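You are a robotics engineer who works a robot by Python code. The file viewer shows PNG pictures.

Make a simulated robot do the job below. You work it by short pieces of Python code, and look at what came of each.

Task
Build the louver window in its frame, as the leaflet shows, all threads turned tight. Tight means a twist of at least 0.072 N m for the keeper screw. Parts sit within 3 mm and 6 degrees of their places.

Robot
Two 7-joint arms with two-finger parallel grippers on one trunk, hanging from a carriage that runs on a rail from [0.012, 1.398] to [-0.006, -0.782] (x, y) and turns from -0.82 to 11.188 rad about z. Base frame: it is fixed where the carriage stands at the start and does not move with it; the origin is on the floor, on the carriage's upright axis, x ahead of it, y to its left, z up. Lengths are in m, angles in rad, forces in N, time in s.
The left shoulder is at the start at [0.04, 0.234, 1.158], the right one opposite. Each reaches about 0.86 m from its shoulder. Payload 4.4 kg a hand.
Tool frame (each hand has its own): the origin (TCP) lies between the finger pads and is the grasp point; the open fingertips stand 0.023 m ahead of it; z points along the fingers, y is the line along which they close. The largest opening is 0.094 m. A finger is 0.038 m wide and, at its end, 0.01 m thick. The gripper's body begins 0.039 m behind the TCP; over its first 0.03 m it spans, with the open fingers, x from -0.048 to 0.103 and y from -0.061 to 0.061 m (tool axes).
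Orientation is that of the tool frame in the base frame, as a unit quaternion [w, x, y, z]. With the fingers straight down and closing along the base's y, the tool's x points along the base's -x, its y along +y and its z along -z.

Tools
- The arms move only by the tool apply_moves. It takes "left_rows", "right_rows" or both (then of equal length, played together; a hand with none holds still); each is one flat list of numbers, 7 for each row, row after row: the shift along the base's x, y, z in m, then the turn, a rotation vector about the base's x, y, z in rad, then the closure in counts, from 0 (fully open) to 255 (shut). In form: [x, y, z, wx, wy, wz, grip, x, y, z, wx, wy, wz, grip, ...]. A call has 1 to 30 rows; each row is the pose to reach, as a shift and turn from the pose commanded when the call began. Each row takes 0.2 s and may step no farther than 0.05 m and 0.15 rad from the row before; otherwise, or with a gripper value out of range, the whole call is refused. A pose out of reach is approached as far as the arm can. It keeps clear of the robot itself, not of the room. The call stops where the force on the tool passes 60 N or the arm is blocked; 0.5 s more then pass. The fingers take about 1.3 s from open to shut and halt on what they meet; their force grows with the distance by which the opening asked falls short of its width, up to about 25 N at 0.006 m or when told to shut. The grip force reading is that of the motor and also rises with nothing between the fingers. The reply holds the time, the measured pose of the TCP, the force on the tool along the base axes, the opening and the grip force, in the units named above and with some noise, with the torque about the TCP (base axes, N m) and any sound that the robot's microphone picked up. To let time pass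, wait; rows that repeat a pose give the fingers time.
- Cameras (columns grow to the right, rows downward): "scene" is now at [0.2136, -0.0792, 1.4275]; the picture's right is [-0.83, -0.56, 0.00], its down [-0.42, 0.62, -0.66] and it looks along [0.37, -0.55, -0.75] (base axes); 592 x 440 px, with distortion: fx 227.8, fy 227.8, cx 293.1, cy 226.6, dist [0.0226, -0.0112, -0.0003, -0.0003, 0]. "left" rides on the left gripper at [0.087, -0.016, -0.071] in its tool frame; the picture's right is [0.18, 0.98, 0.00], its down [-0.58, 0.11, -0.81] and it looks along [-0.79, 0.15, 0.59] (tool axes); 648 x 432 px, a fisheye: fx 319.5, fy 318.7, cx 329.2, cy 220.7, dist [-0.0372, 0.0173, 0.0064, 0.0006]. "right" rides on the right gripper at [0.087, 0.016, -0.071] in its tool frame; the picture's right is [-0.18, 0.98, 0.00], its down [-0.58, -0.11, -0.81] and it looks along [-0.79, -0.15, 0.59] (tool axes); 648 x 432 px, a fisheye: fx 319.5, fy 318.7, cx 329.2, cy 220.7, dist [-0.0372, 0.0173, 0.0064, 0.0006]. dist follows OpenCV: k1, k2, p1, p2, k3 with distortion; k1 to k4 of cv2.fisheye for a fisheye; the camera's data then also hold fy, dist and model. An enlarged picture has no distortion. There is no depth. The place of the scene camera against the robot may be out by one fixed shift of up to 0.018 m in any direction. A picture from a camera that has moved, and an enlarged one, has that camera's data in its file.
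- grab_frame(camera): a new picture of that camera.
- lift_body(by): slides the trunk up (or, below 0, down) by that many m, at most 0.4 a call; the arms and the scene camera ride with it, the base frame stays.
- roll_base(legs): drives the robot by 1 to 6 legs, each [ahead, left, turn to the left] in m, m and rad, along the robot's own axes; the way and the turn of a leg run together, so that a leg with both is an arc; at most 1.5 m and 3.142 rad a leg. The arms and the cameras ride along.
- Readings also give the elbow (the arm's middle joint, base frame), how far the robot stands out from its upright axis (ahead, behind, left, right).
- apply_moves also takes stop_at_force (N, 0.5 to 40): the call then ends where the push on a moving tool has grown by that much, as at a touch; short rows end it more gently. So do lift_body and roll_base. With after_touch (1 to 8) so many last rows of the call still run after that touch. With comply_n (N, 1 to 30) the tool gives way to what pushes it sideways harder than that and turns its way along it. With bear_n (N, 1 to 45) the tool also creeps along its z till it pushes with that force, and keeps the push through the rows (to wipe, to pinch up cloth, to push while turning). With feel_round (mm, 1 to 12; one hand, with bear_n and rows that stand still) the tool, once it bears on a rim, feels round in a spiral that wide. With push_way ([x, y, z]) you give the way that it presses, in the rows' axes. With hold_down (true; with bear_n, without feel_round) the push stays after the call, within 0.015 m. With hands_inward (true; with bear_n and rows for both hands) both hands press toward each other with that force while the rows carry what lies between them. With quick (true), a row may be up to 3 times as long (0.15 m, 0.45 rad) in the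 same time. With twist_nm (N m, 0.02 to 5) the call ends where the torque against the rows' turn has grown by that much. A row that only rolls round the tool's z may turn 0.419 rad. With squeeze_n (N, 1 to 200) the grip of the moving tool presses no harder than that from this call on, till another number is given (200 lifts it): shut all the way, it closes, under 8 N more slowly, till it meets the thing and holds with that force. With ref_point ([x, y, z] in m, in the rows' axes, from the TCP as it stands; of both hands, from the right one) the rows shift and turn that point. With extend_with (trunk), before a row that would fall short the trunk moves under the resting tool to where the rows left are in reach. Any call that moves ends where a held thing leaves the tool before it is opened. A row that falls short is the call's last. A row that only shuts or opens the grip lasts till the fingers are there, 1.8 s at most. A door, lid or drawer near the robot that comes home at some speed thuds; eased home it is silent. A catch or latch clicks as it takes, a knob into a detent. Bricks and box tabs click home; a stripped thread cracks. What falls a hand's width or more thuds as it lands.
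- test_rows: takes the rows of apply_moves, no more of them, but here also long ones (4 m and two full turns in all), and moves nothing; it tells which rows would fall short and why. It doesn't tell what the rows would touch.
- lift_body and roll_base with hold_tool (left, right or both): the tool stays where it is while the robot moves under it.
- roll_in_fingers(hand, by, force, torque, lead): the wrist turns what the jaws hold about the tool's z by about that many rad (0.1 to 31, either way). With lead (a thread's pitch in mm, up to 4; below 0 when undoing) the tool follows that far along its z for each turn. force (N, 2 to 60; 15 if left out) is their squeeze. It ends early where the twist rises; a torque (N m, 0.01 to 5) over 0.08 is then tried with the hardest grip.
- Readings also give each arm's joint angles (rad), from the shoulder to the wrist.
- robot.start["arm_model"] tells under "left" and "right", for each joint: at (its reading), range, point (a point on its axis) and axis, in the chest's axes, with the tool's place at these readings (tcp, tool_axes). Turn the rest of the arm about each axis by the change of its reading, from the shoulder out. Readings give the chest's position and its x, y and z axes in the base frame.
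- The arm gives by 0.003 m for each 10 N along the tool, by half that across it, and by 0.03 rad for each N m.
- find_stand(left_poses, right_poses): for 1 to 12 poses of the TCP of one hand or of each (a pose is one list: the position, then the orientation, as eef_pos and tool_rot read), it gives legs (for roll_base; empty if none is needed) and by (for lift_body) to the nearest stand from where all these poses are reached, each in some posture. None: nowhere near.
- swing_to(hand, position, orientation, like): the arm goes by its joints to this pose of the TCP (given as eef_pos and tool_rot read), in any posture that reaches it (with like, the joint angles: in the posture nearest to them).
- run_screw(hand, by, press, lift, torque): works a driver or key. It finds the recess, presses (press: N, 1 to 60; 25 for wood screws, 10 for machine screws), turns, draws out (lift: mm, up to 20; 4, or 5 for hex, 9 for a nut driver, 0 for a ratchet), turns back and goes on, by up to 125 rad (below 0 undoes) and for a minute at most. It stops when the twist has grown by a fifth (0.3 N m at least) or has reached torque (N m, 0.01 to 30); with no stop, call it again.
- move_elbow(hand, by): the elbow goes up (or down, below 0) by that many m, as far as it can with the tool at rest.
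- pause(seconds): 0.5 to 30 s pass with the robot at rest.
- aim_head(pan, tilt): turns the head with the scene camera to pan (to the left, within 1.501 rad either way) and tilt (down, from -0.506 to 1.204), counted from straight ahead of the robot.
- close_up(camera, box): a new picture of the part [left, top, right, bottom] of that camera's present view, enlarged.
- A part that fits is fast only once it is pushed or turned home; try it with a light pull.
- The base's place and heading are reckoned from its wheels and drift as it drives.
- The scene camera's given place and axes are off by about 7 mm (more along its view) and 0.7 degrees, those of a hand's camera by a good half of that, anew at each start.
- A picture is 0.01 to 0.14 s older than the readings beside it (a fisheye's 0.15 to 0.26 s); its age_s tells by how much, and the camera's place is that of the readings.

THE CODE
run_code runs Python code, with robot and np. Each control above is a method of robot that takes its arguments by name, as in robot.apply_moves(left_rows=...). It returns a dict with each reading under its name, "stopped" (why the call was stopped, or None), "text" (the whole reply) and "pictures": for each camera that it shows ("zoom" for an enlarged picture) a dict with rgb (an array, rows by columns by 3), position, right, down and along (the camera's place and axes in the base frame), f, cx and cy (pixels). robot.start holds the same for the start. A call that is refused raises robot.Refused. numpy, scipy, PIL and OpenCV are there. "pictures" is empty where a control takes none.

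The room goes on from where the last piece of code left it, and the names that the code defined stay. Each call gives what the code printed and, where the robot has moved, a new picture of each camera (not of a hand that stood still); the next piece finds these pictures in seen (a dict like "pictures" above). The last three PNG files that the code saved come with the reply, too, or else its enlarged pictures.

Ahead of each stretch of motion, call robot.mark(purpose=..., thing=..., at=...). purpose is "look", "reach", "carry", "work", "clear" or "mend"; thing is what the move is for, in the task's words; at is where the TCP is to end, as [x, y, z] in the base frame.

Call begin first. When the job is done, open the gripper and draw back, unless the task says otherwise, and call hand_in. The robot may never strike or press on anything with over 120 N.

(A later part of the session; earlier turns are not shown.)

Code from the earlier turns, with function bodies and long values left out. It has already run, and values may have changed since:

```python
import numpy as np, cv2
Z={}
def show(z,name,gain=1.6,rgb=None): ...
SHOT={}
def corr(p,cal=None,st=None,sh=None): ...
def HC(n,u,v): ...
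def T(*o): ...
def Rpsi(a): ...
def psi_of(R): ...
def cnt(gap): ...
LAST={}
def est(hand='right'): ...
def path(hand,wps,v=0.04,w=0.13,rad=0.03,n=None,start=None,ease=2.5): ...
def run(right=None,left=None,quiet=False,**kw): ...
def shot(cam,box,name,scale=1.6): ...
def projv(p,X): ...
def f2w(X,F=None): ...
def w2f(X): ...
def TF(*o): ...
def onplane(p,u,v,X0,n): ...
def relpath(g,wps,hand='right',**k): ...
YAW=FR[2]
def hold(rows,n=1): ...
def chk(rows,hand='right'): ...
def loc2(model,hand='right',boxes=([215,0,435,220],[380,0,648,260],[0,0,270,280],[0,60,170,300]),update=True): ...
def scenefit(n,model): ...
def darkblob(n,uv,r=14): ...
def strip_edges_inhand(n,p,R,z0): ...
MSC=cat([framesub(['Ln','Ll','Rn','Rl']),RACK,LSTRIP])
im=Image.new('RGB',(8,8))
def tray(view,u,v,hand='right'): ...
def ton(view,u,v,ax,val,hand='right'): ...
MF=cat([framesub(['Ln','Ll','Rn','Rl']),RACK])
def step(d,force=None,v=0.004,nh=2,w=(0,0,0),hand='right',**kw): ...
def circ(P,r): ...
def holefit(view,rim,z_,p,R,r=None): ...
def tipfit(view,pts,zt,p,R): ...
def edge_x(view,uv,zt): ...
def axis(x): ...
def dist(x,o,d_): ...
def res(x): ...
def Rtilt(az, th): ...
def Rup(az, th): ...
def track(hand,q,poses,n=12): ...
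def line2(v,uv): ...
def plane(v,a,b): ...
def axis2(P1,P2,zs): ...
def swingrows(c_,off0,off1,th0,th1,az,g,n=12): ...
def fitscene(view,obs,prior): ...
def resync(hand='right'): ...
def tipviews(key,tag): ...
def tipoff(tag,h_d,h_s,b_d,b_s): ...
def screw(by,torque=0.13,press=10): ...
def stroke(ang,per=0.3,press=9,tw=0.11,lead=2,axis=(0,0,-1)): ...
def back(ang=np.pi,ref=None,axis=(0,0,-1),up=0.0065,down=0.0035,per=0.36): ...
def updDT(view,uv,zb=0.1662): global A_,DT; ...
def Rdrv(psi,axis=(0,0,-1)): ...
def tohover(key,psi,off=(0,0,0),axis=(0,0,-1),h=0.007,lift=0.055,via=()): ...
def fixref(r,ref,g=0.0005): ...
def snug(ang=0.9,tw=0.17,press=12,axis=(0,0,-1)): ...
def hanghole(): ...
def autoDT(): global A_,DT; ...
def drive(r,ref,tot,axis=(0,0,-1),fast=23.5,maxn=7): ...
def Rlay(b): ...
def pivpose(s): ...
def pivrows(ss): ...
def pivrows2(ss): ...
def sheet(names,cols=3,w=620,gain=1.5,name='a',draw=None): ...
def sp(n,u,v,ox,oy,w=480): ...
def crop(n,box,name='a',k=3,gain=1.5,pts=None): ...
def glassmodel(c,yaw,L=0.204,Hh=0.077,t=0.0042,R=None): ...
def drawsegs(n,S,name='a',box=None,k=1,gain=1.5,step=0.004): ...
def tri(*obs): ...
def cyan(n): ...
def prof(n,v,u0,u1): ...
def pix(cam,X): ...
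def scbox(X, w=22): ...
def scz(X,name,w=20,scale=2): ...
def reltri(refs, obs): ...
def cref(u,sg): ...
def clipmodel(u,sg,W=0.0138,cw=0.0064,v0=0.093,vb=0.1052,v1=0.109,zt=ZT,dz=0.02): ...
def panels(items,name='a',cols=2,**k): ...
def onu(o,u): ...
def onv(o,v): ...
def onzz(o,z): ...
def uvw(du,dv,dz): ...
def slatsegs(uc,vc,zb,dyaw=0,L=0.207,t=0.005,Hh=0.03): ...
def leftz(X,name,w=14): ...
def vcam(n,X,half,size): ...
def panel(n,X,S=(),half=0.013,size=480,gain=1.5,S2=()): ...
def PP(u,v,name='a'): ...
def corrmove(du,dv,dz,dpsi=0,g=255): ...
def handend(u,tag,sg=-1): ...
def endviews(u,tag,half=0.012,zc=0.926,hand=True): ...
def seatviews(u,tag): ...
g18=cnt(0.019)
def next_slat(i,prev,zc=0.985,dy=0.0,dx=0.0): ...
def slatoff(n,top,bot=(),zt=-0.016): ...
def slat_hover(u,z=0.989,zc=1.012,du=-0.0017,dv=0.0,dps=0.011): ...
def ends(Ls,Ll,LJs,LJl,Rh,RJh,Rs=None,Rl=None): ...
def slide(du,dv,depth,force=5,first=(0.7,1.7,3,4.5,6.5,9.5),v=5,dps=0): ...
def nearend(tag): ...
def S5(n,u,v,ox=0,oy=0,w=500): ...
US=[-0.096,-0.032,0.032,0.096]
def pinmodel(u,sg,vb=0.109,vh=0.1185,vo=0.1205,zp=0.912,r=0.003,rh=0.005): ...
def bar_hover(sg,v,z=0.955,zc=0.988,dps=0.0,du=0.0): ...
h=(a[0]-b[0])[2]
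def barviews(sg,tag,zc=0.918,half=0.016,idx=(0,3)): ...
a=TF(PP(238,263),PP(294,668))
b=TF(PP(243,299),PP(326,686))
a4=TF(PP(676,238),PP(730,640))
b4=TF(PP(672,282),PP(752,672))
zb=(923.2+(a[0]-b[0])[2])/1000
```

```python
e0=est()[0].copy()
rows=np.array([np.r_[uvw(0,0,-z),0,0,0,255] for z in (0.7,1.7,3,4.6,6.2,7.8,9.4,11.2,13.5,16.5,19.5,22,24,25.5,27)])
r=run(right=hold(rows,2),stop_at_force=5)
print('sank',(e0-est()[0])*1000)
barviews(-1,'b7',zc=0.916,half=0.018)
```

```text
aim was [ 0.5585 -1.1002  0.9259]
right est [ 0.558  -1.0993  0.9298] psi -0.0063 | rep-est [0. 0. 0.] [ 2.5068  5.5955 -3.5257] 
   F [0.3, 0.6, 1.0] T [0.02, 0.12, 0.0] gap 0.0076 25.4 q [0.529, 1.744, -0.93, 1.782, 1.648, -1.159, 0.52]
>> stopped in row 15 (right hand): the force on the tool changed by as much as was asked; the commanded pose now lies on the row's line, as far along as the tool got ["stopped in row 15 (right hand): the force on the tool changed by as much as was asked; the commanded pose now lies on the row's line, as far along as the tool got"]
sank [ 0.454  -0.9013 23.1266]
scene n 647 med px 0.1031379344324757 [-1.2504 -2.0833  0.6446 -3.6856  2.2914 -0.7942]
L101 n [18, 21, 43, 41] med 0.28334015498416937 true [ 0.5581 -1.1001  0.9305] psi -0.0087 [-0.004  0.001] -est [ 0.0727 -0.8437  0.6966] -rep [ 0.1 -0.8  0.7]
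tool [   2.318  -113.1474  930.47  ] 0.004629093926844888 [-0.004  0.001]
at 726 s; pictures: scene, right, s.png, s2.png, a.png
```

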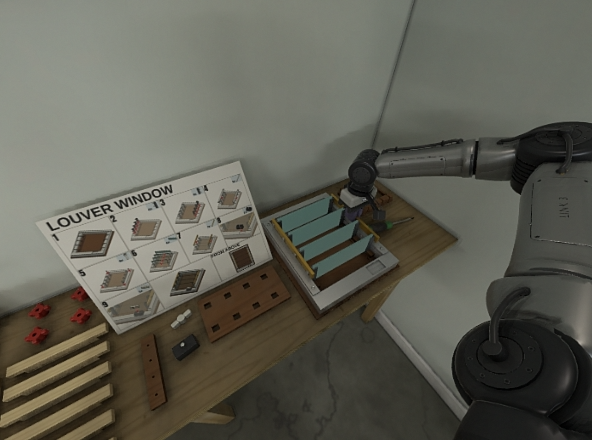

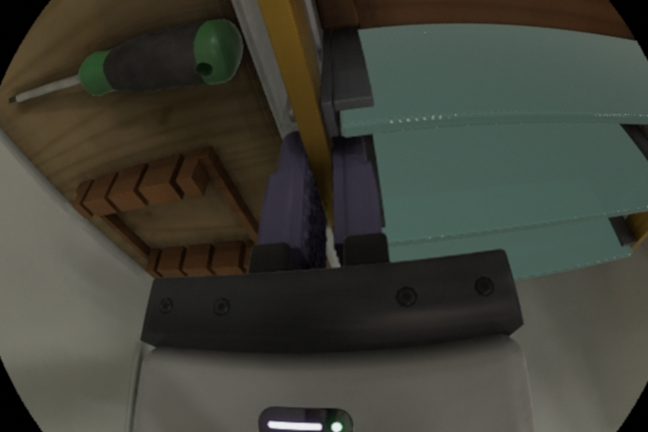

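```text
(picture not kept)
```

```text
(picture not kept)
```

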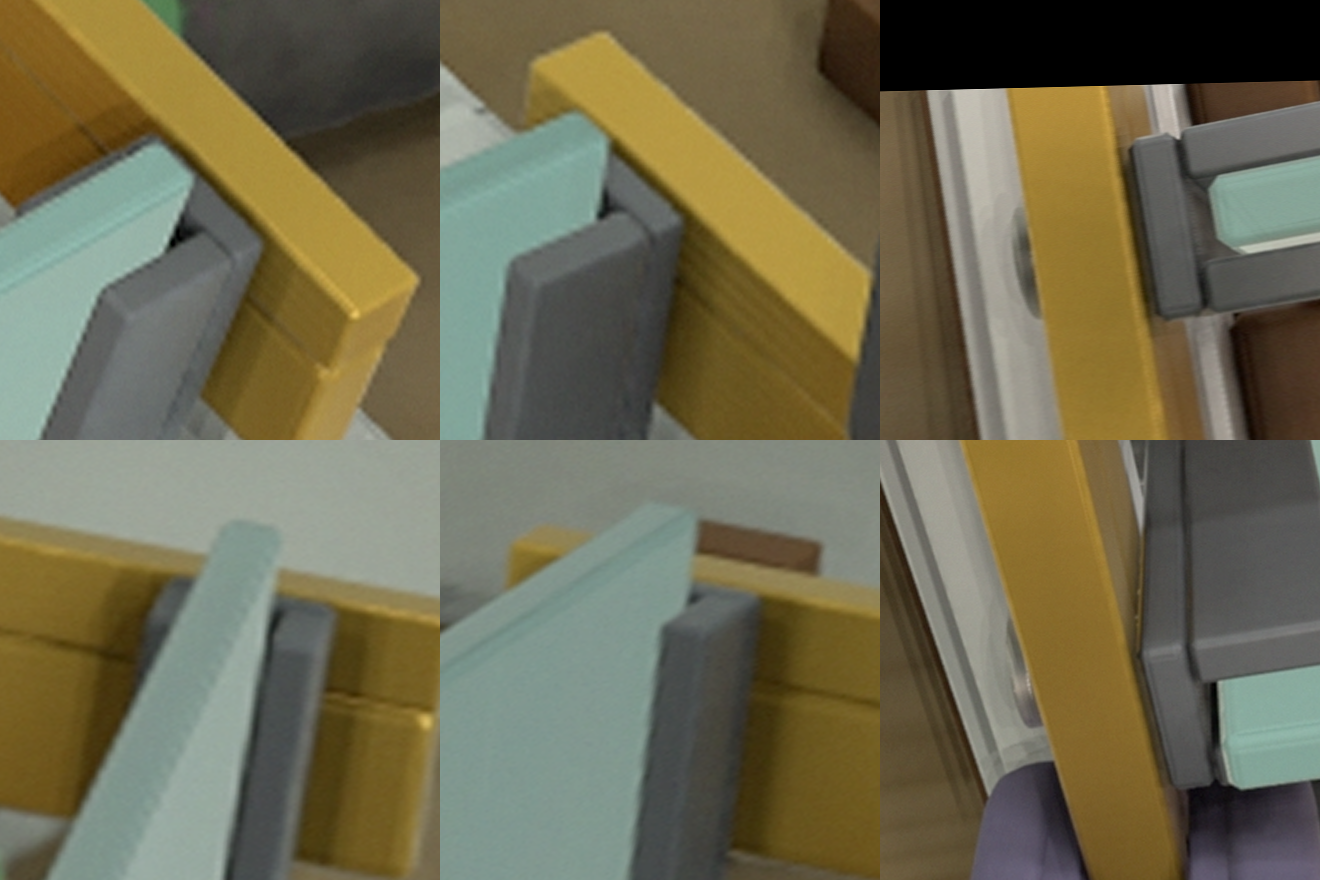

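```python
XB=np.array([0.477,-0.54,0.86]); XH=np.array([0.55,-0.5465,0.85]); XP=f2w([-0.165,-0.065,0.88])
scz(XB,'blS',20,1.0); scz(XH,'hdS',20,1.0); scz(XP,'pkS',20,1.0)
leftz(XB,'blL',45); leftz(XH,'hdL',40); leftz(XP,'pkL',22)
it=[('blS',XB,()),('hdS',XH,()),('pkS',XP,()),('blL',XB,()),('hdL',XH,()),('pkL',XP,())]
im.save('s.png'); im.save('s2.png'); panels(it,'a',half=0.038,cols=3,size=520,gain=1.7)
for n in ['r4','r5','sc_k','k1b','k11b','k27b']:
    c=corr(Z[n]); print(n,Z[n]['rgb'].shape,Z[n]['scale'],np.round(c['position'],3),round(c['f']),Z[n]['shot'] in SHOT,np.round(projv(c,np.array([XB,XH]))))
```

```text
r4 (648, 648, 3) 1.6 [ 0.436 -0.644  1.194] 1218 True [[465. 168.]
 [215. 328.]]
r5 (648, 648, 3) 1.6 [ 0.436 -0.644  1.194] 552 True [[387. 126.]
 [274. 198.]]
sc_k (444, 592, 3) 2.0 [ 0.229 -0.672  1.439] 1019 True [[342. 361.]
 [325. 239.]]
k1b (648, 648, 3) 1.8 [ 0.393 -0.575  0.968] 290 True [[407. 458.]
 [245. 464.]]
k11b (648, 648, 3) 1.8 [ 0.423 -0.527  0.966] 277 True [[336. 183.]
 [ 95. 237.]]
k27b (648, 648, 3) 1.8 [ 0.515 -0.595  0.928] 357 True [[409.  66.]
 [  5.  82.]]
at 726 s; pictures: s.png, s2.png, a.png
```

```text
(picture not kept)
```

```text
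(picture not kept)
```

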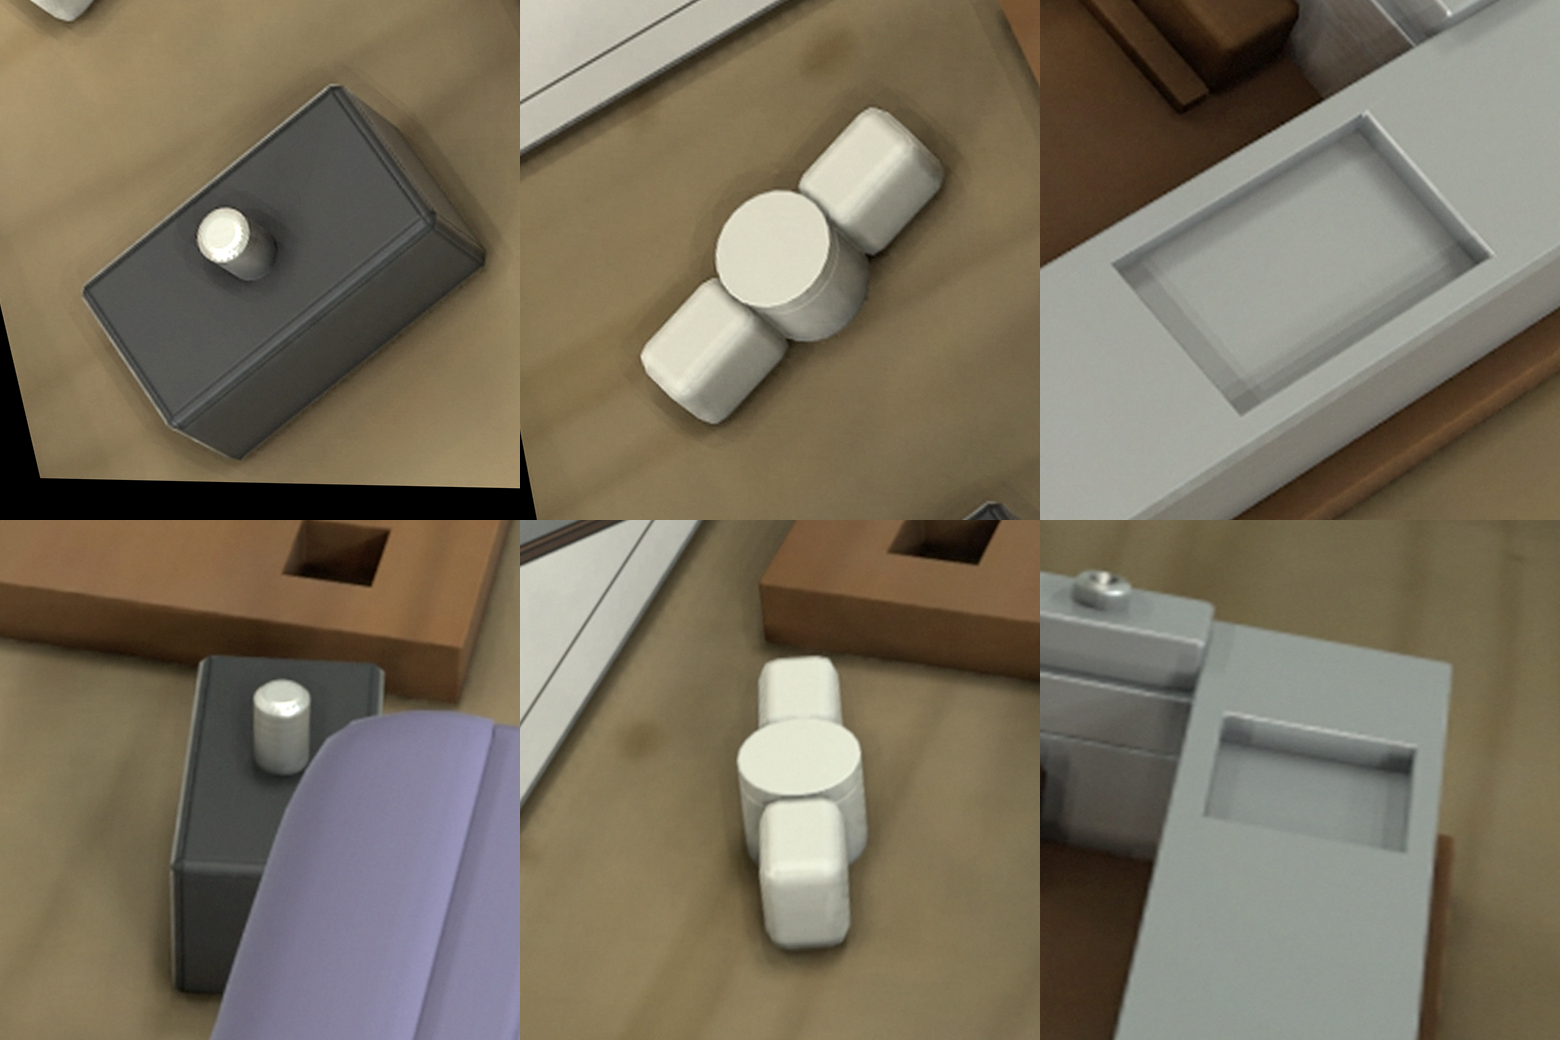

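```python
it=[('blS',XB,()),('r4',XB,()),('k11b',XB,()),('hdS',XH,()),('r4',XH,()),('k1b',XH,())]
panels(it,'b',half=0.038,cols=3,size=520,gain=1.9)
def onz3(o,z): return onplane(*HC(*o),np.array([0,0,z]),np.array([0,0,1.]))
print('pocket',[onzz(PP(*uv),0.8805) for uv in [(1113,264),(1366,112),(1495,257),(1243,415)]])
print('pocket depth',TF(PP(1358,133),PP(1221,741))[0]-TF(PP(1366,112),PP(1225,712))[0])
print('stud top',T(PP(223,234),PP(281,692)),'base',T(PP(250,255),PP(282,757)))
print('hub top',T(PP(773,249),PP(799,757)))
```

```text
pocket [array([-150.9495,  -39.6647,  880.5   ]), array([-150.8255,  -91.1851,  880.5   ]), array([-180.5698,  -91.3942,  880.5   ]), array([-180.3546,  -39.8362,  880.5   ])]
pocket depth [-0.4051  0.2344 -4.6393]
stud top (array([ 0.4751, -0.5407,  0.8768]), array([1.05, 1.05])) base (array([ 0.4749, -0.5402,  0.8653]), array([1.22, 1.22]))
hub top (array([ 0.5481, -0.5474,  0.8548]), array([1.26, 1.26]))
at 726 s; pictures: b.png
```

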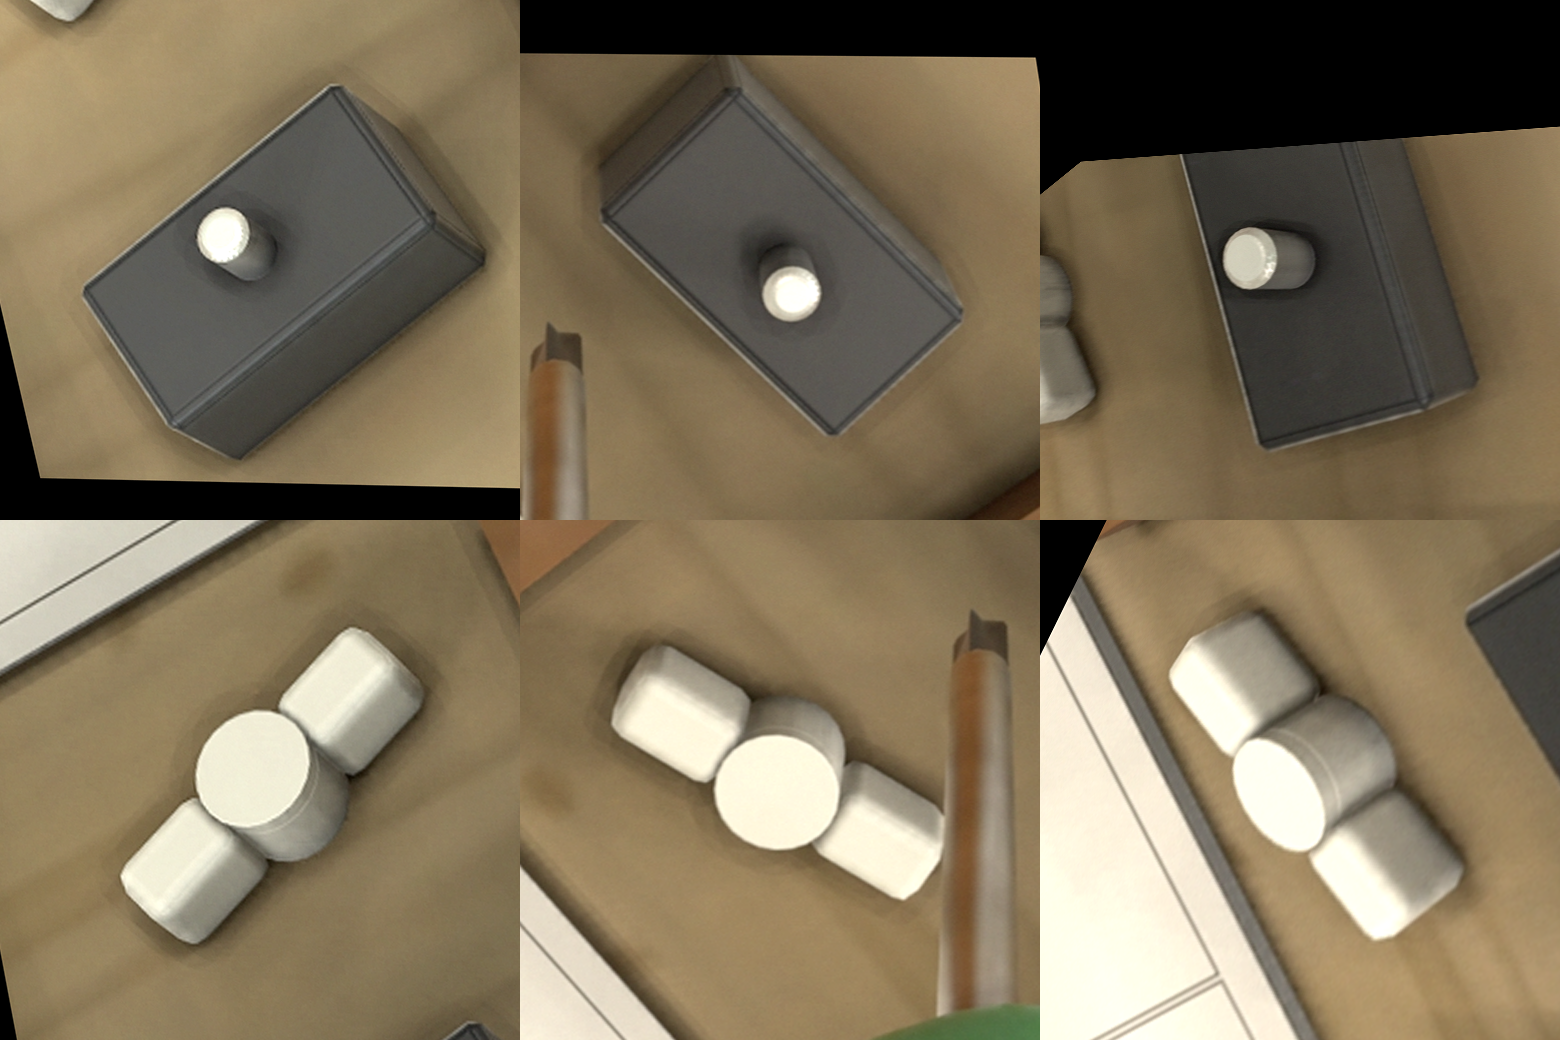

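```python
P=lambda u,v: PP(u,v,'b')
print('stud top',T(P(223,234),P(792,294),P(1249,258)))
# block top corners: scene: far-left(83,292) far-right(334,86) near-right(434,216) near-left(173,426); r4: far-right(602,216) near-right(738,90) near-left(963,316) far-left(835,436)
C=[T(P(83,292),P(835,436),P(1262,449)),T(P(334,86),P(602,216)),T(P(434,216),P(738,90)),T(P(173,426),P(963,316),P(1430,407))]
for c in C: print(c)
c=np.array([x[0] for x in C]); print('centre',c.mean(0),'long',(c[0]+c[3]-c[1]-c[2])/2,'short',(c[0]+c[1]-c[2]-c[3])/2)
for nm,pts in (('r4',[(835,436),(602,216),(738,90),(963,316)]),('sc',[(83,292),(334,86),(434,216),(173,426)])):
    c=np.array([onz3(P(*p),0.8635) for p in pts]); l=(c[0]+c[3]-c[1]-c[2])/2; print(nm,c.mean(0),l,np.arctan2(l[1],l[0]),(c[0]+c[1]-c[2]-c[3])/2)
print('hub',T(P(253,769),P(778,792),P(1279,791)))
a=T(P(145,898),P(925,870),P(1360,915)); b=T(P(372,650),P(634,688),P(1190,660)); print(a,b,a[0]-b[0])
a=onz3(P(922,868),0.851); b=onz3(P(634,686),0.851); print(a,b,np.arctan2(*(a-b)[[1,0]]))
print([onz3(P(*p),0.854) for p in [(715,792),(841,792)]])
```

```text
stud top (array([ 0.4768, -0.5399,  0.875 ]), array([0.44, 0.33, 0.16]))
(array([ 0.4862, -0.5141,  0.8633]), array([0.48, 0.3 , 0.18]))
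(array([ 0.4929, -0.5622,  0.8636]), array([0.17, 0.17]))
(array([ 0.4661, -0.5665,  0.8664]), array([0.66, 0.66]))
(array([ 0.4605, -0.5174,  0.8624]), array([0.59, 0.18, 0.42]))
centre [ 0.4764 -0.54    0.8639] long [-0.0062  0.0485 -0.0021] short [ 0.0263  0.0038 -0.001 ]
r4 [ 0.4765 -0.5397  0.8635] [-0.0065  0.0477  0.    ] 1.7059315434914166 [0.0262 0.0035 0.    ]
sc [ 0.4766 -0.5405  0.8635] [-0.0068  0.048  -0.    ] 1.712088924936045 [0.0257 0.0039 0.    ]
hub (array([ 0.5499, -0.5468,  0.8544]), array([0.35, 0.37, 0.02]))
(array([ 0.5385, -0.5266,  0.8597]), array([1.14, 1.02, 1.56])) (array([ 0.5574, -0.5701,  0.8524]), array([0.46, 1.05, 1.03])) [-0.0189  0.0435  0.0073]
[ 0.5419 -0.5231  0.851 ] [ 0.5571 -0.571   0.851 ] 1.8775430859748594
[array([ 0.5574, -0.5519,  0.854 ]), array([ 0.5428, -0.5408,  0.854 ])]
at 726 s; pictures: none, as the robot has not moved
```

```python
e,Re=est('right')
robot.mark(purpose='clear',thing='second link bar',at=[float(e[0]),float(e[1]),0.968])
r=run(right=relpath(g18,[(np.r_[e[:2],0.968],None,g18)],v=0.03,ease=1.5))
e,Re=est('right'); BK=np.array([0.4766,-0.5400]); PK=1.709; g44=cnt(0.045)
robot.mark(purpose='reach',thing='operator block',at=[0.4766,-0.54,0.874])
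wps=[(np.array([0.553,-1.07,0.992]),Rpsi(0.08),g18),(np.array([0.50,-0.78,0.99]),Rpsi(1.0),g44),(np.array([0.478,-0.552,0.955]),Rpsi(PK-0.03),g44),(np.r_[BK,0.915],Rpsi(PK),g44),(np.r_[BK,0.878],Rpsi(PK),g44)]
rows=hold(path('right',wps,v=0.038,w=0.14,rad=0.02,ease=3),2); print(np.round(np.c_[rows[:,:3]+e,rows[:,5]],3)); chk(rows)
r=run(right=rows)
z=shot('right',[200,20,470,290],'bk1',1.5); im.save('s.png'); show(z,'a',2.0)
shot('scene',[230,170,410,330],'sc_b',1.0); scenefit('sc_b',MSC); it=[]
for i,u in enumerate(US):
    X=f2w([u,-0.113,0.918]); scz(X,'pR%d'%i,14,1.0); it.append(('pR%d'%i,X,()))
im.save('s.png'); panels(it,'b',half=0.02,cols=4,size=340,gain=1.5); show(z,'a',2.0)
```

```text
right est [ 0.558  -1.0993  0.968 ] psi -0.0063 | rep-est [ 1.3543 -0.5581 -0.5522] [2.211  7.1096 6.4283] 
   F [-0.1, 1.0, 0.0] T [0.0, -0.01, 0.02] gap 0.0186 0.1 q [0.557, 1.778, -0.874, 1.794, 1.686, -1.236, 0.499]
[[ 0.557 -1.094  0.972  0.014]
 [ 0.555 -1.08   0.984  0.058]
 [ 0.549 -1.05   0.992  0.148]
 [ 0.543 -1.014  0.992  0.265]
 [ 0.536 -0.977  0.991  0.383]
 [ 0.529 -0.94   0.991  0.5  ]
 [ 0.522 -0.903  0.991  0.617]
 [ 0.516 -0.866  0.991  0.734]
 [ 0.509 -0.829  0.99   0.851]
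 [ 0.502 -0.792  0.99   0.968]
 [ 0.498 -0.755  0.986  1.08 ]
 [ 0.494 -0.718  0.981  1.19 ]
 [ 0.49  -0.681  0.975  1.3  ]
 [ 0.487 -0.644  0.969  1.41 ]
 [ 0.483 -0.607  0.964  1.52 ]
 [ 0.48  -0.571  0.958  1.63 ]
 [ 0.477 -0.546  0.933  1.702]
 [ 0.477 -0.54   0.903  1.715]
 [ 0.477 -0.54   0.884  1.715]
 [ 0.477 -0.54   0.878  1.715]
 [ 0.477 -0.54   0.878  1.715]
 [ 0.477 -0.54   0.878  1.715]]
22 every row is in reach
right est [ 0.4766 -0.54    0.878 ] psi 1.7090 | rep-est [ 1.8207 -1.3332 -0.5469] [-8.4979 -0.4019 -0.3417] 
   F [0.2, 1.0, 0.3] T [-0.01, 0.01, -0.02] gap 0.044 0.1 q [1.131, 0.449, -1.367, 1.717, 1.182, -1.635, -0.059]
scene n 460 med px 0.12595848817644695 [-0.0072 -3.2727  0.0985 -5.2961  0.5554 -0.5337]
at 732 s; pictures: scene, right, left, s.png, b.png, a.png
```

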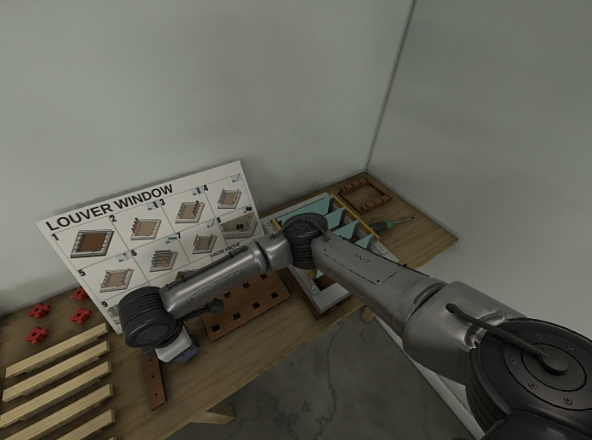

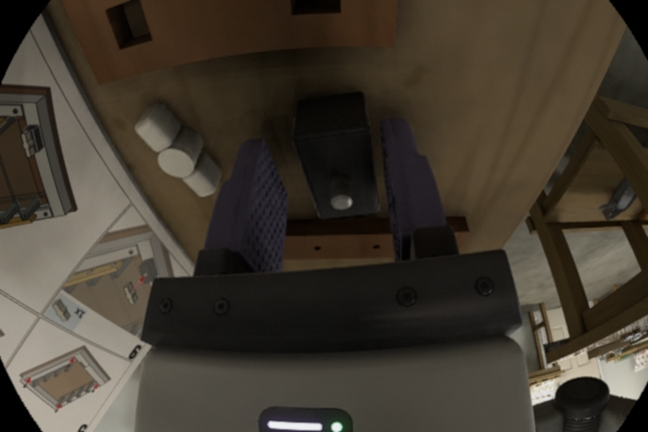

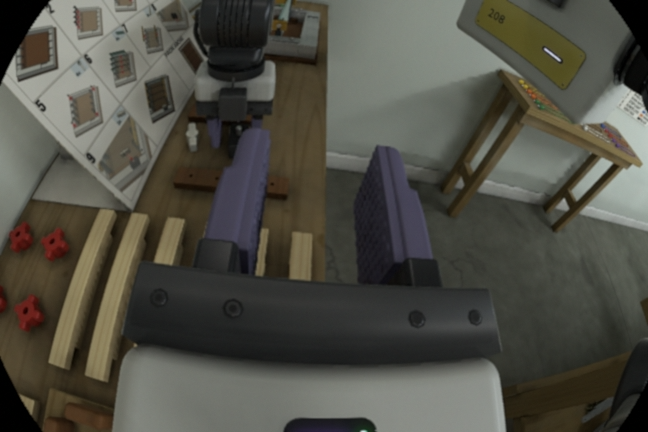

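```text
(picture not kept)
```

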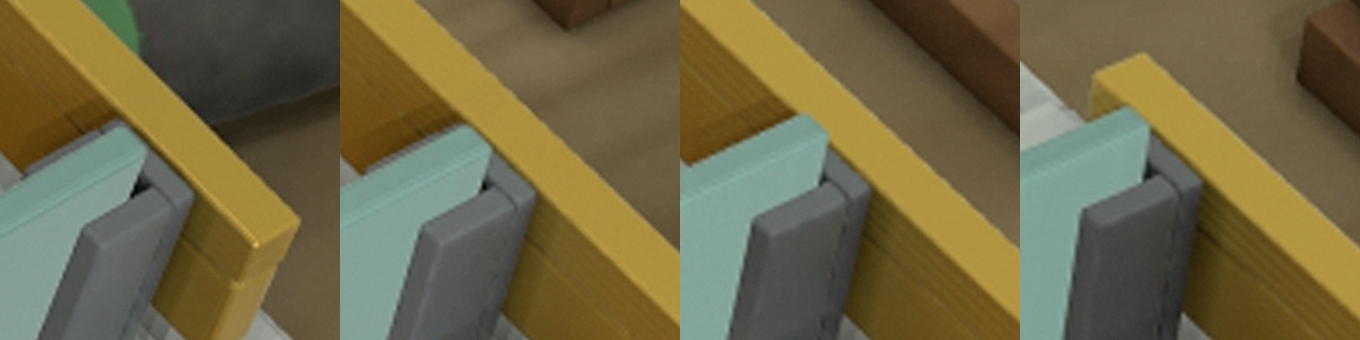

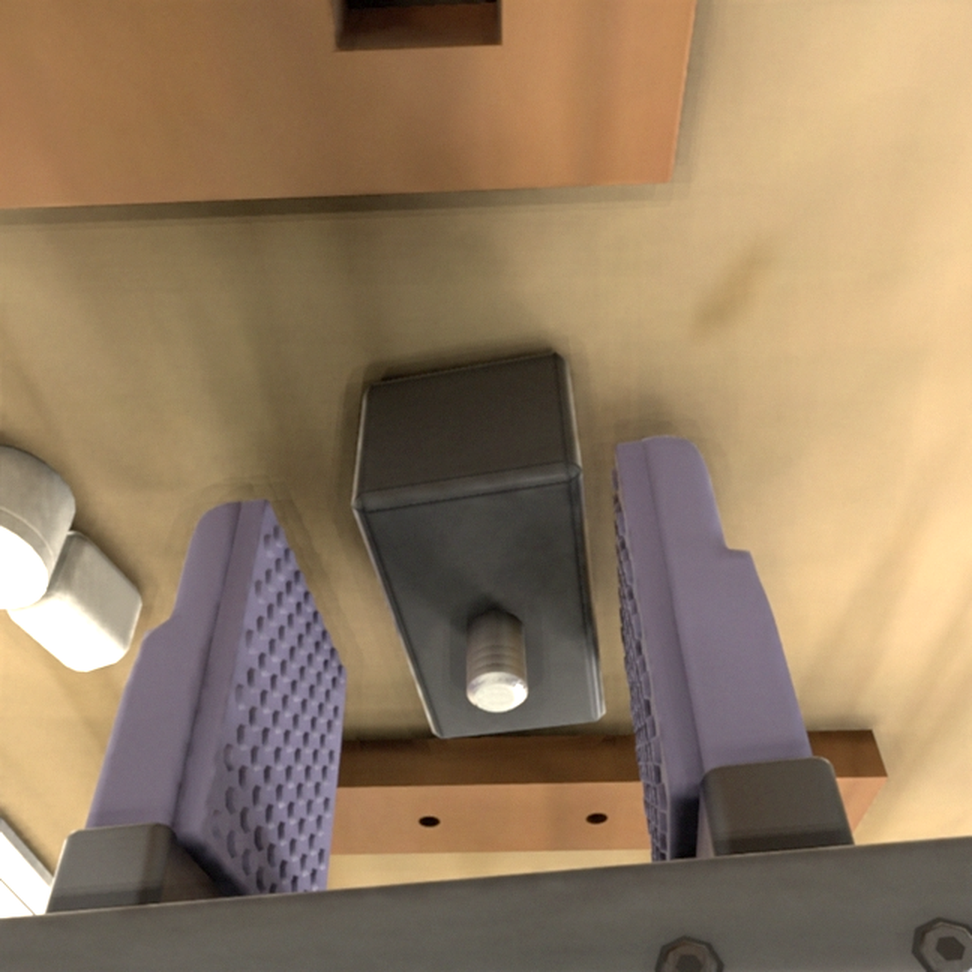

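```python
for zt in (0.0135,0.0155):
    c=np.array([ton('bk1',u,v,2,zt) for u,v in [(352,503),(583,470),(607,716),(433,739)]])*1000
    print(zt,np.round(c,1).tolist(),c.mean(0))
print('bottom near',ton('bk1',366,384,2,0.0385)*1000,ton('bk1',562,353,2,0.0385)*1000,'stud top',ton('bk1',498,692,2,0.003)*1000)
z=shot('right',[315,165,365,215],'stud1',1.2); im.save('s.png'); im.save('s2.png'); show(z,'a',1.6)
```

```text
0.0135 [[23.0, -9.0, 13.5], [22.6, 18.4, 13.5], [-25.0, 18.5, 13.5], [-25.9, -9.7, 13.5]] [-1.3318  4.5477 13.5   ]
0.0155 [[21.4, -9.6, 15.5], [21.0, 18.5, 15.5], [-27.6, 18.5, 15.5], [-28.6, -10.3, 15.5]] [-3.4649  4.2553 15.5   ]
bottom near [22.5498 -8.9912 38.5   ] [22.0918 17.5899 38.5   ] stud top [-2.8462  4.3406  3.    ]
at 732 s; pictures: s.png, s2.png, a.png
```

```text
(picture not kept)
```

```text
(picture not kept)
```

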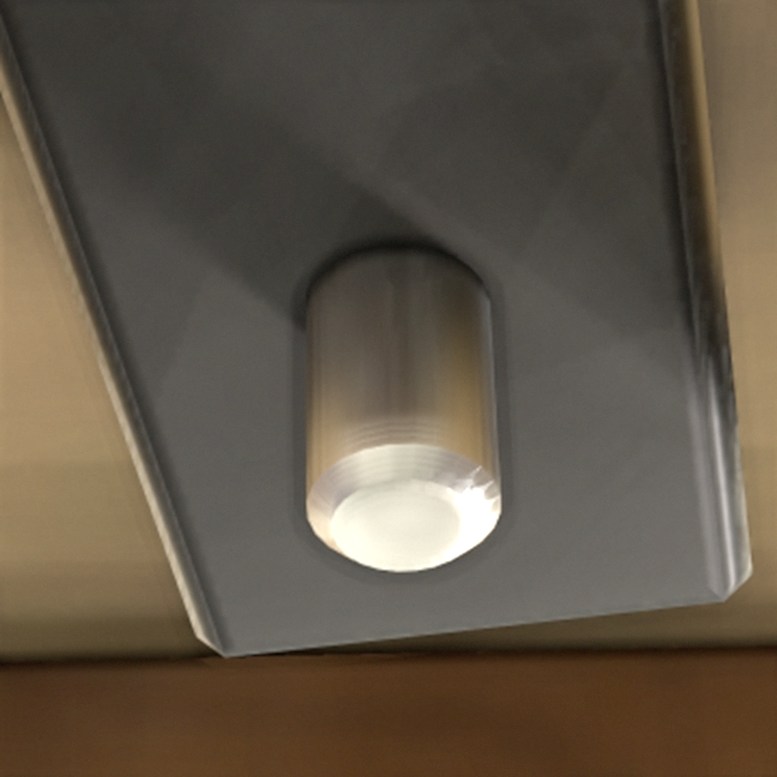

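```python
Re=est()[1]; d=np.r_[Re@np.array([-0.0022,0.0037,0.0043]),0,0,-0.004]
rows=np.array([np.r_[np.array(d)*0.6,g44+3],np.r_[d,g44+15],np.r_[d,255]])
r=run(right=hold(rows,1))
z=shot('right',[200,20,470,290],'bk2',1.5); im.save('s.png'); im.save('s2.png'); show(z,'a',2.0)
```

```text
right est [ 0.4726 -0.5383  0.8737] psi 1.7050 | rep-est [ 2.2235 -2.4601 -0.5038] [-8.0352 -0.9888  6.0201] 
   F [1.2, -0.5, 0.3] T [0.02, -0.01, 0.02] gap 0.0272 24.8 q [1.122, 0.445, -1.372, 1.723, 1.173, -1.632, -0.051]
at 734 s; pictures: scene, right, s.png, s2.png, a.png
```

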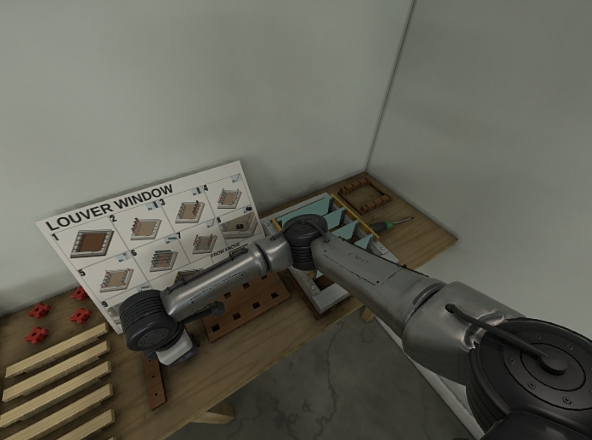

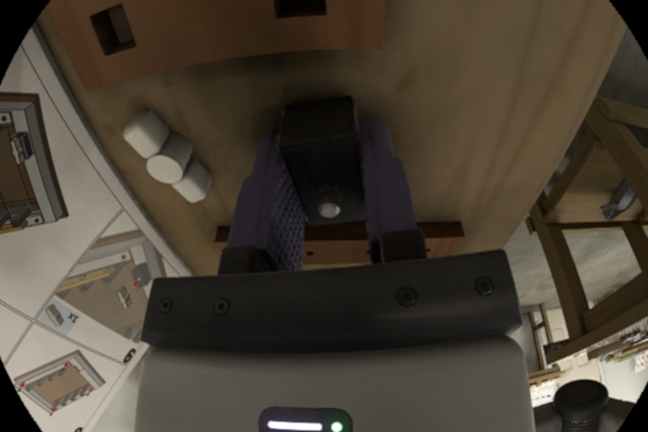

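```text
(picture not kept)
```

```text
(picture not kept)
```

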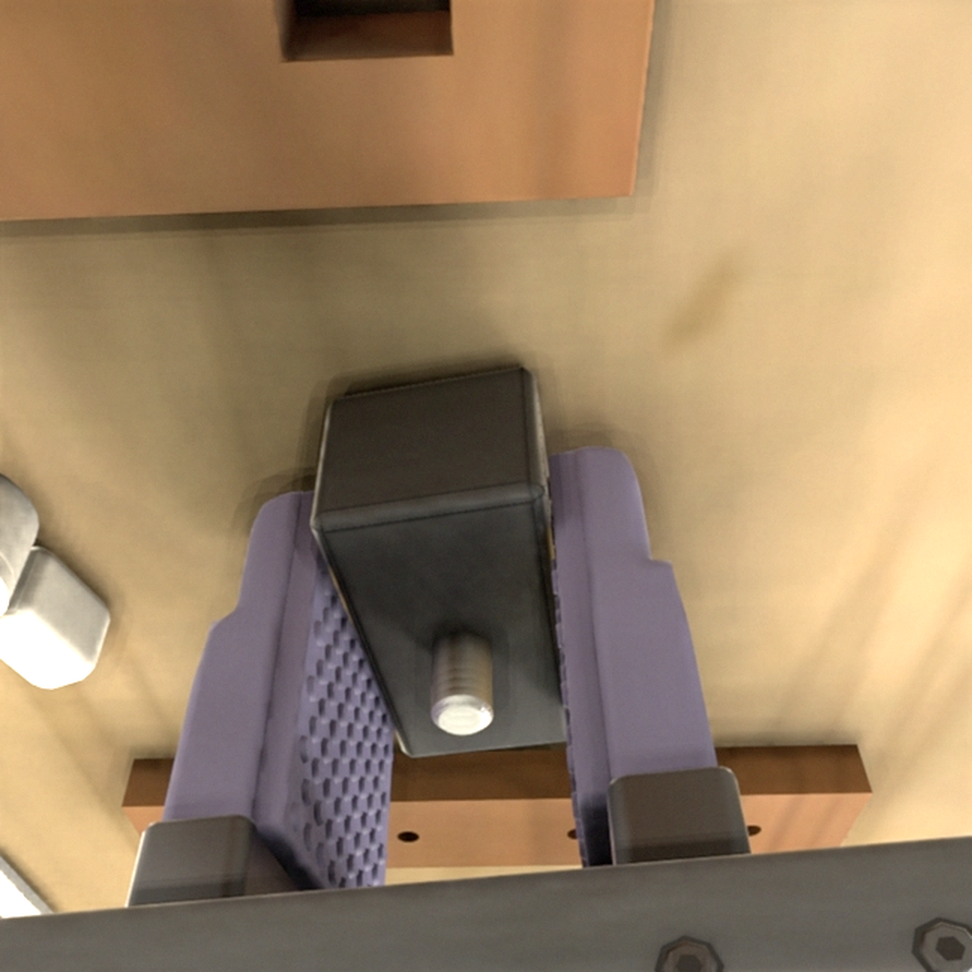

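```python
c=np.array([ton('bk2',u,v,2,0.011) for u,v in [(311,526),(546,491),(408,758)]])*1000; print(np.round(c,1))
print('bottom near',ton('bk2',329,401,2,0.034)*1000,ton('bk2',530,369,2,0.034)*1000,'stud top',ton('bk2',463,714,2,-0.001)*1000)
PU,PV=-0.1653,-0.0652
e,Re=est('right'); t=f2w([PU,PV,0.920]); ps=np.pi/2+YAW
wps=[(e+[0,0,0.03],None,255),(e+[-0.01,-0.04,0.095],None,255),(t+[0.003,0.05,0.055],Rpsi(ps),255),(t+[0,0,0.022],Rpsi(ps),255),(t,Rpsi(ps),255)]
rows=hold(path('right',wps,v=0.038,w=0.13,rad=0.025,ease=3.5),2); print(np.round(rows[:,:3]+e,3)); chk(rows)
robot.mark(purpose='carry',thing='operator block',at=list(map(float,f2w([PU,PV,0.910]))))
r=run(right=rows)
def pocketmodel(z=0.8805,a=0.01475,b=0.02575):
    P=[f2w([PU+i*a,PV+j*b,z]) for i,j in ((-1,-1),(1,-1),(1,1),(-1,1))]; return [(P[i],P[(i+1)%4]) for i in range(4)]
def blockviews(tag,zc=0.883,half=0.024):
    shot('scene',[230,170,410,330],'sc_b',1.0); scenefit('sc_b',MSC)
    p,R=loc2(MF,update=False); print('tool',w2f(p)*1000,psi_of(R)-YAW-np.pi/2,R[:2,2]); nm=LAST['names']
    z=shot('right',[260,50,400,180],tag+'h',1.0); SHOT[z['shot']]=SHOT[Z[nm[0]]['shot']]
    X=f2w([PU,PV+0.02,zc]); scz(X,tag+'s',16,1.0); leftz(X,tag+'l',18)
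    it=[(tag+'h',f2w([PU,PV-0.025,zc]),()),(tag+'s',X,()),(tag+'l',X,())]
    im.save('s.png'); im.save('s2.png'); panels(it,'a',half=half,cols=3,size=520,gain=1.8)
blockviews('k1_')
```

```text
[[ 22.5 -14.   11. ]
 [ 22.4  14.   11. ]
 [-26.9 -14.1  11. ]]
bottom near [ 23.8043 -13.4233  34.    ] [23.4222 13.3207 34.    ] stud top [-1.5707 -0.1642 -1.    ]
[[ 0.473 -0.538  0.879]
 [ 0.473 -0.539  0.895]
 [ 0.47  -0.548  0.919]
 [ 0.466 -0.567  0.949]
 [ 0.46  -0.596  0.969]
 [ 0.454 -0.632  0.97 ]
 [ 0.448 -0.669  0.97 ]
 [ 0.442 -0.705  0.971]
 [ 0.436 -0.741  0.971]
 [ 0.43  -0.778  0.972]
 [ 0.424 -0.814  0.972]
 [ 0.418 -0.85   0.973]
 [ 0.413 -0.887  0.973]
 [ 0.407 -0.923  0.974]
 [ 0.401 -0.959  0.974]
 [ 0.395 -0.996  0.972]
 [ 0.393 -1.027  0.957]
 [ 0.391 -1.047  0.94 ]
 [ 0.391 -1.05   0.925]
 [ 0.391 -1.05   0.92 ]
 [ 0.391 -1.05   0.92 ]
 [ 0.391 -1.05   0.92 ]]
22 every row is in reach
right est [ 0.3911 -1.0499  0.92  ] psi 1.5575 | rep-est [ 0.313  -0.9459 -1.5007] [-4.5083  0.5938  2.9198] 
   F [-0.6, 0.1, -1.0] T [0.01, -0.01, 0.01] gap 0.0272 24.7 q [0.911, 1.981, -1.487, 2.353, 1.36, -1.023, -0.679]
scene n 558 med px 0.11106362781767722 [-1.6033 -2.3314  0.3972 -3.9939  2.781  -0.7187]
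L102 n [40, 37, 97, 106] med 0.15504190505729165 true [ 0.3921 -1.0513  0.9176] psi 1.5581 [-0.002  -0.0085] -est [ 0.9147 -1.3884 -2.3937] -rep [ 0.6 -0.4 -0.9]
tool [-164.3669  -66.5761  917.6063] 0.0006431717825519101 [-0.002  -0.0085]
at 738 s; pictures: scene, right, s.png, s2.png, a.png
```

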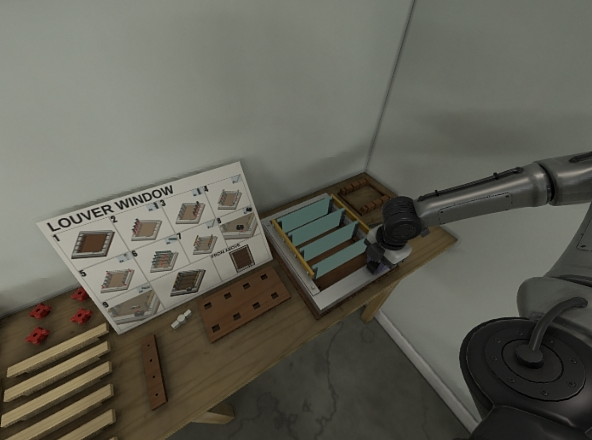

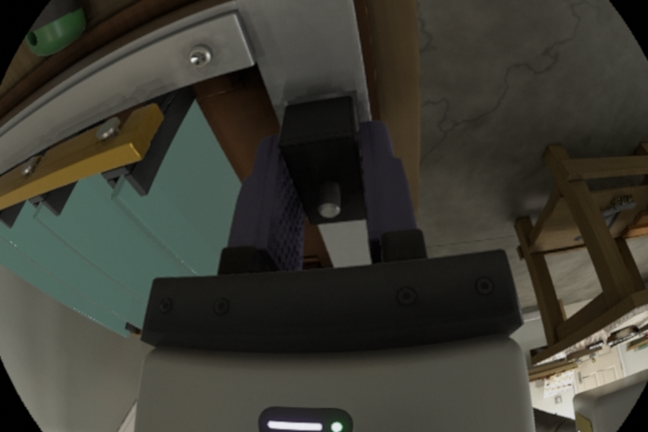

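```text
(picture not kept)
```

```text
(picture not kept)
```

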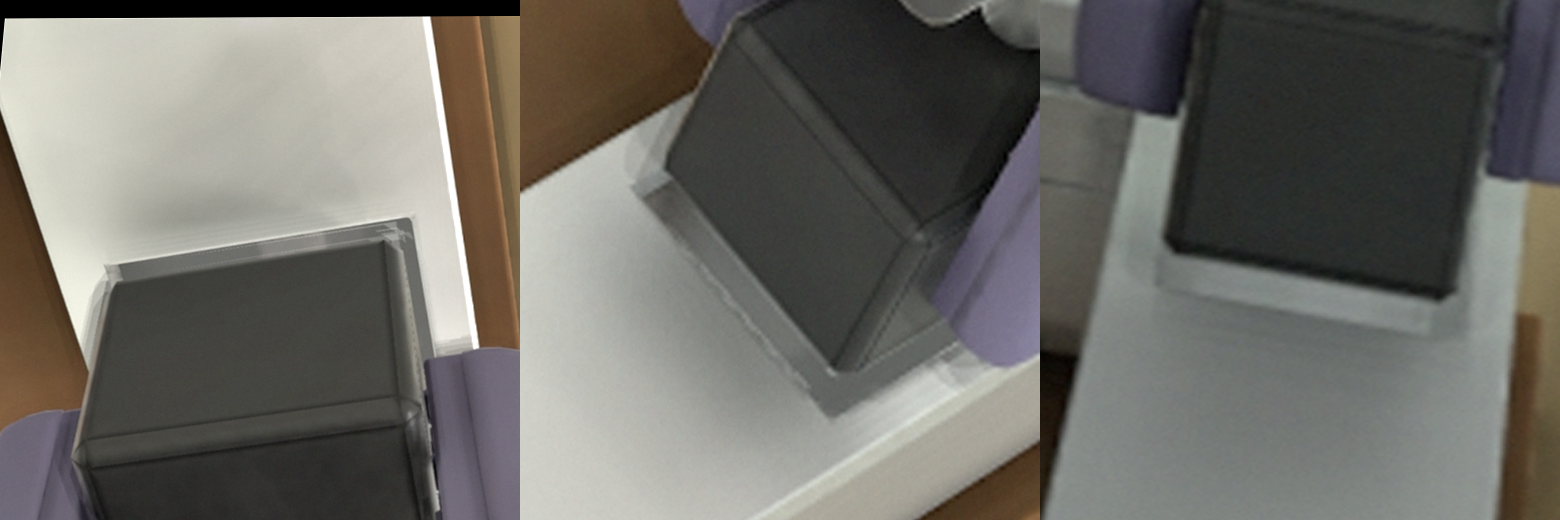

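```python
print('pocket near',onzz(PP(106,265),0.8805),onzz(PP(412,217),0.8805))
print('block near bottom',onzz(PP(113,284),0.8842),onzz(PP(397,241),0.8842))
print('pocket far',TF(PP(630,189),PP(1156,283)),TF(PP(831,419),PP(1466,336)))
print('block far bottom',TF(PP(664,168),PP(1163,244)),TF(PP(843,372),PP(1455,294)))
```

```text
pocket near [-150.4436  -90.8428  880.5   ] [-179.6675  -90.6553  880.5   ]
block near bottom [-151.5791  -90.8947  884.2   ] [-178.0363  -90.6176  884.2   ]
pocket far (array([-151.9717,  -38.8876,  880.7079]), array([0.74, 0.74])) (array([-180.8675,  -39.4749,  880.6954]), array([0.7, 0.7]))
block far bottom (array([-152.3527,  -41.6109,  883.4761]), array([0.31, 0.31])) (array([-178.916 ,  -41.5916,  883.9421]), array([1.02, 1.02]))
at 738 s; pictures: none, as the robot has not moved
```

```python
e0=est()[0].copy()
rows=np.array([np.r_[uvw(-0.4,0.7,-z),0,0,0,255] for z in (0.6,1.6,2.8,4,5.4,6.8,8.2,9.6,11.2)])
r=run(right=hold(rows,2),stop_at_force=6)
print('sank',(e0-est()[0])*1000)
blockviews('k2_')
```

```text
aim was [ 0.3908 -1.0492  0.9088]
right est [ 0.3903 -1.0509  0.9112] psi 1.5575 | rep-est [0. 0. 0.] [-6.3298 -0.076   1.7903] 
   F [0.2, 0.5, 0.4] T [-0.04, -0.03, 0.03] gap 0.0272 25.2 q [0.93, 1.967, -1.52, 2.351, 1.335, -1.021, -0.667]
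>> stopped in row 11 (right hand): the force on the tool changed by as much as was asked; the commanded pose now lies on the row's line, as far along as the tool got ['heard: snap', "stopped in row 11 (right hand): the force on the tool changed by as much as was asked; the commanded pose now lies on the row's line, as far along as the tool got"]
sank [0.8413 0.9951 8.8467]
scene n 541 med px 0.10670268550469668 [-0.73   -1.9668  0.5933 -3.5891  1.6102 -0.1403]
L103 n [40, 39, 102, 94] med 0.1837994401220399 true [ 0.3918 -1.0508  0.9118] psi 1.5621 [-0.0204  0.001 ] -est [1.528  0.1422 0.6645] -rep [1.5 0.1 0.7]
tool [-164.602   -66.0437  911.8178] 0.004603408684025423 [-0.0204  0.001 ]
at 741 s; pictures: scene, right, left, s.png, s2.png, a.png
```

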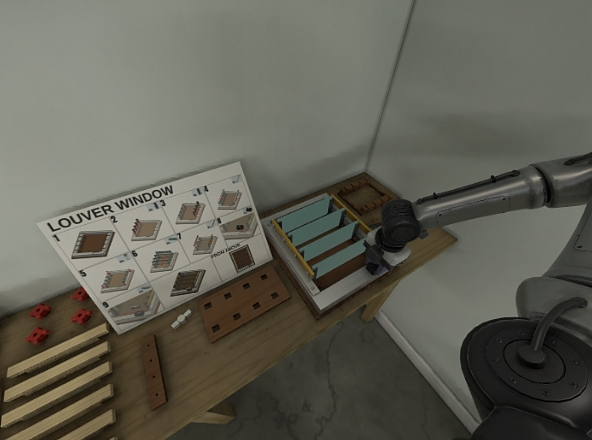

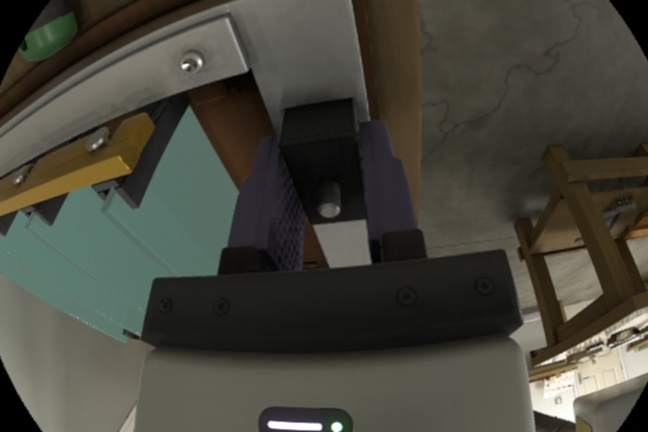

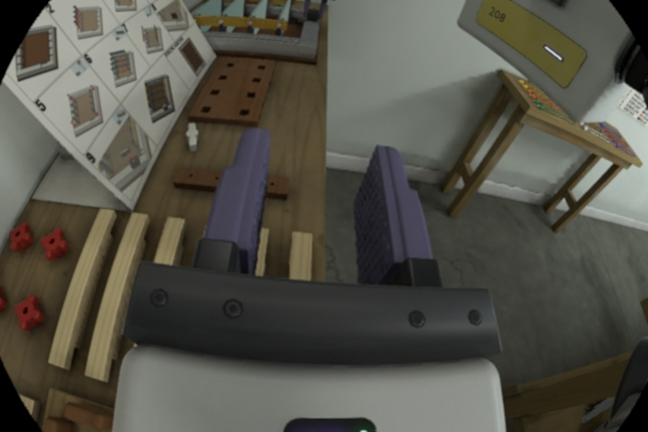

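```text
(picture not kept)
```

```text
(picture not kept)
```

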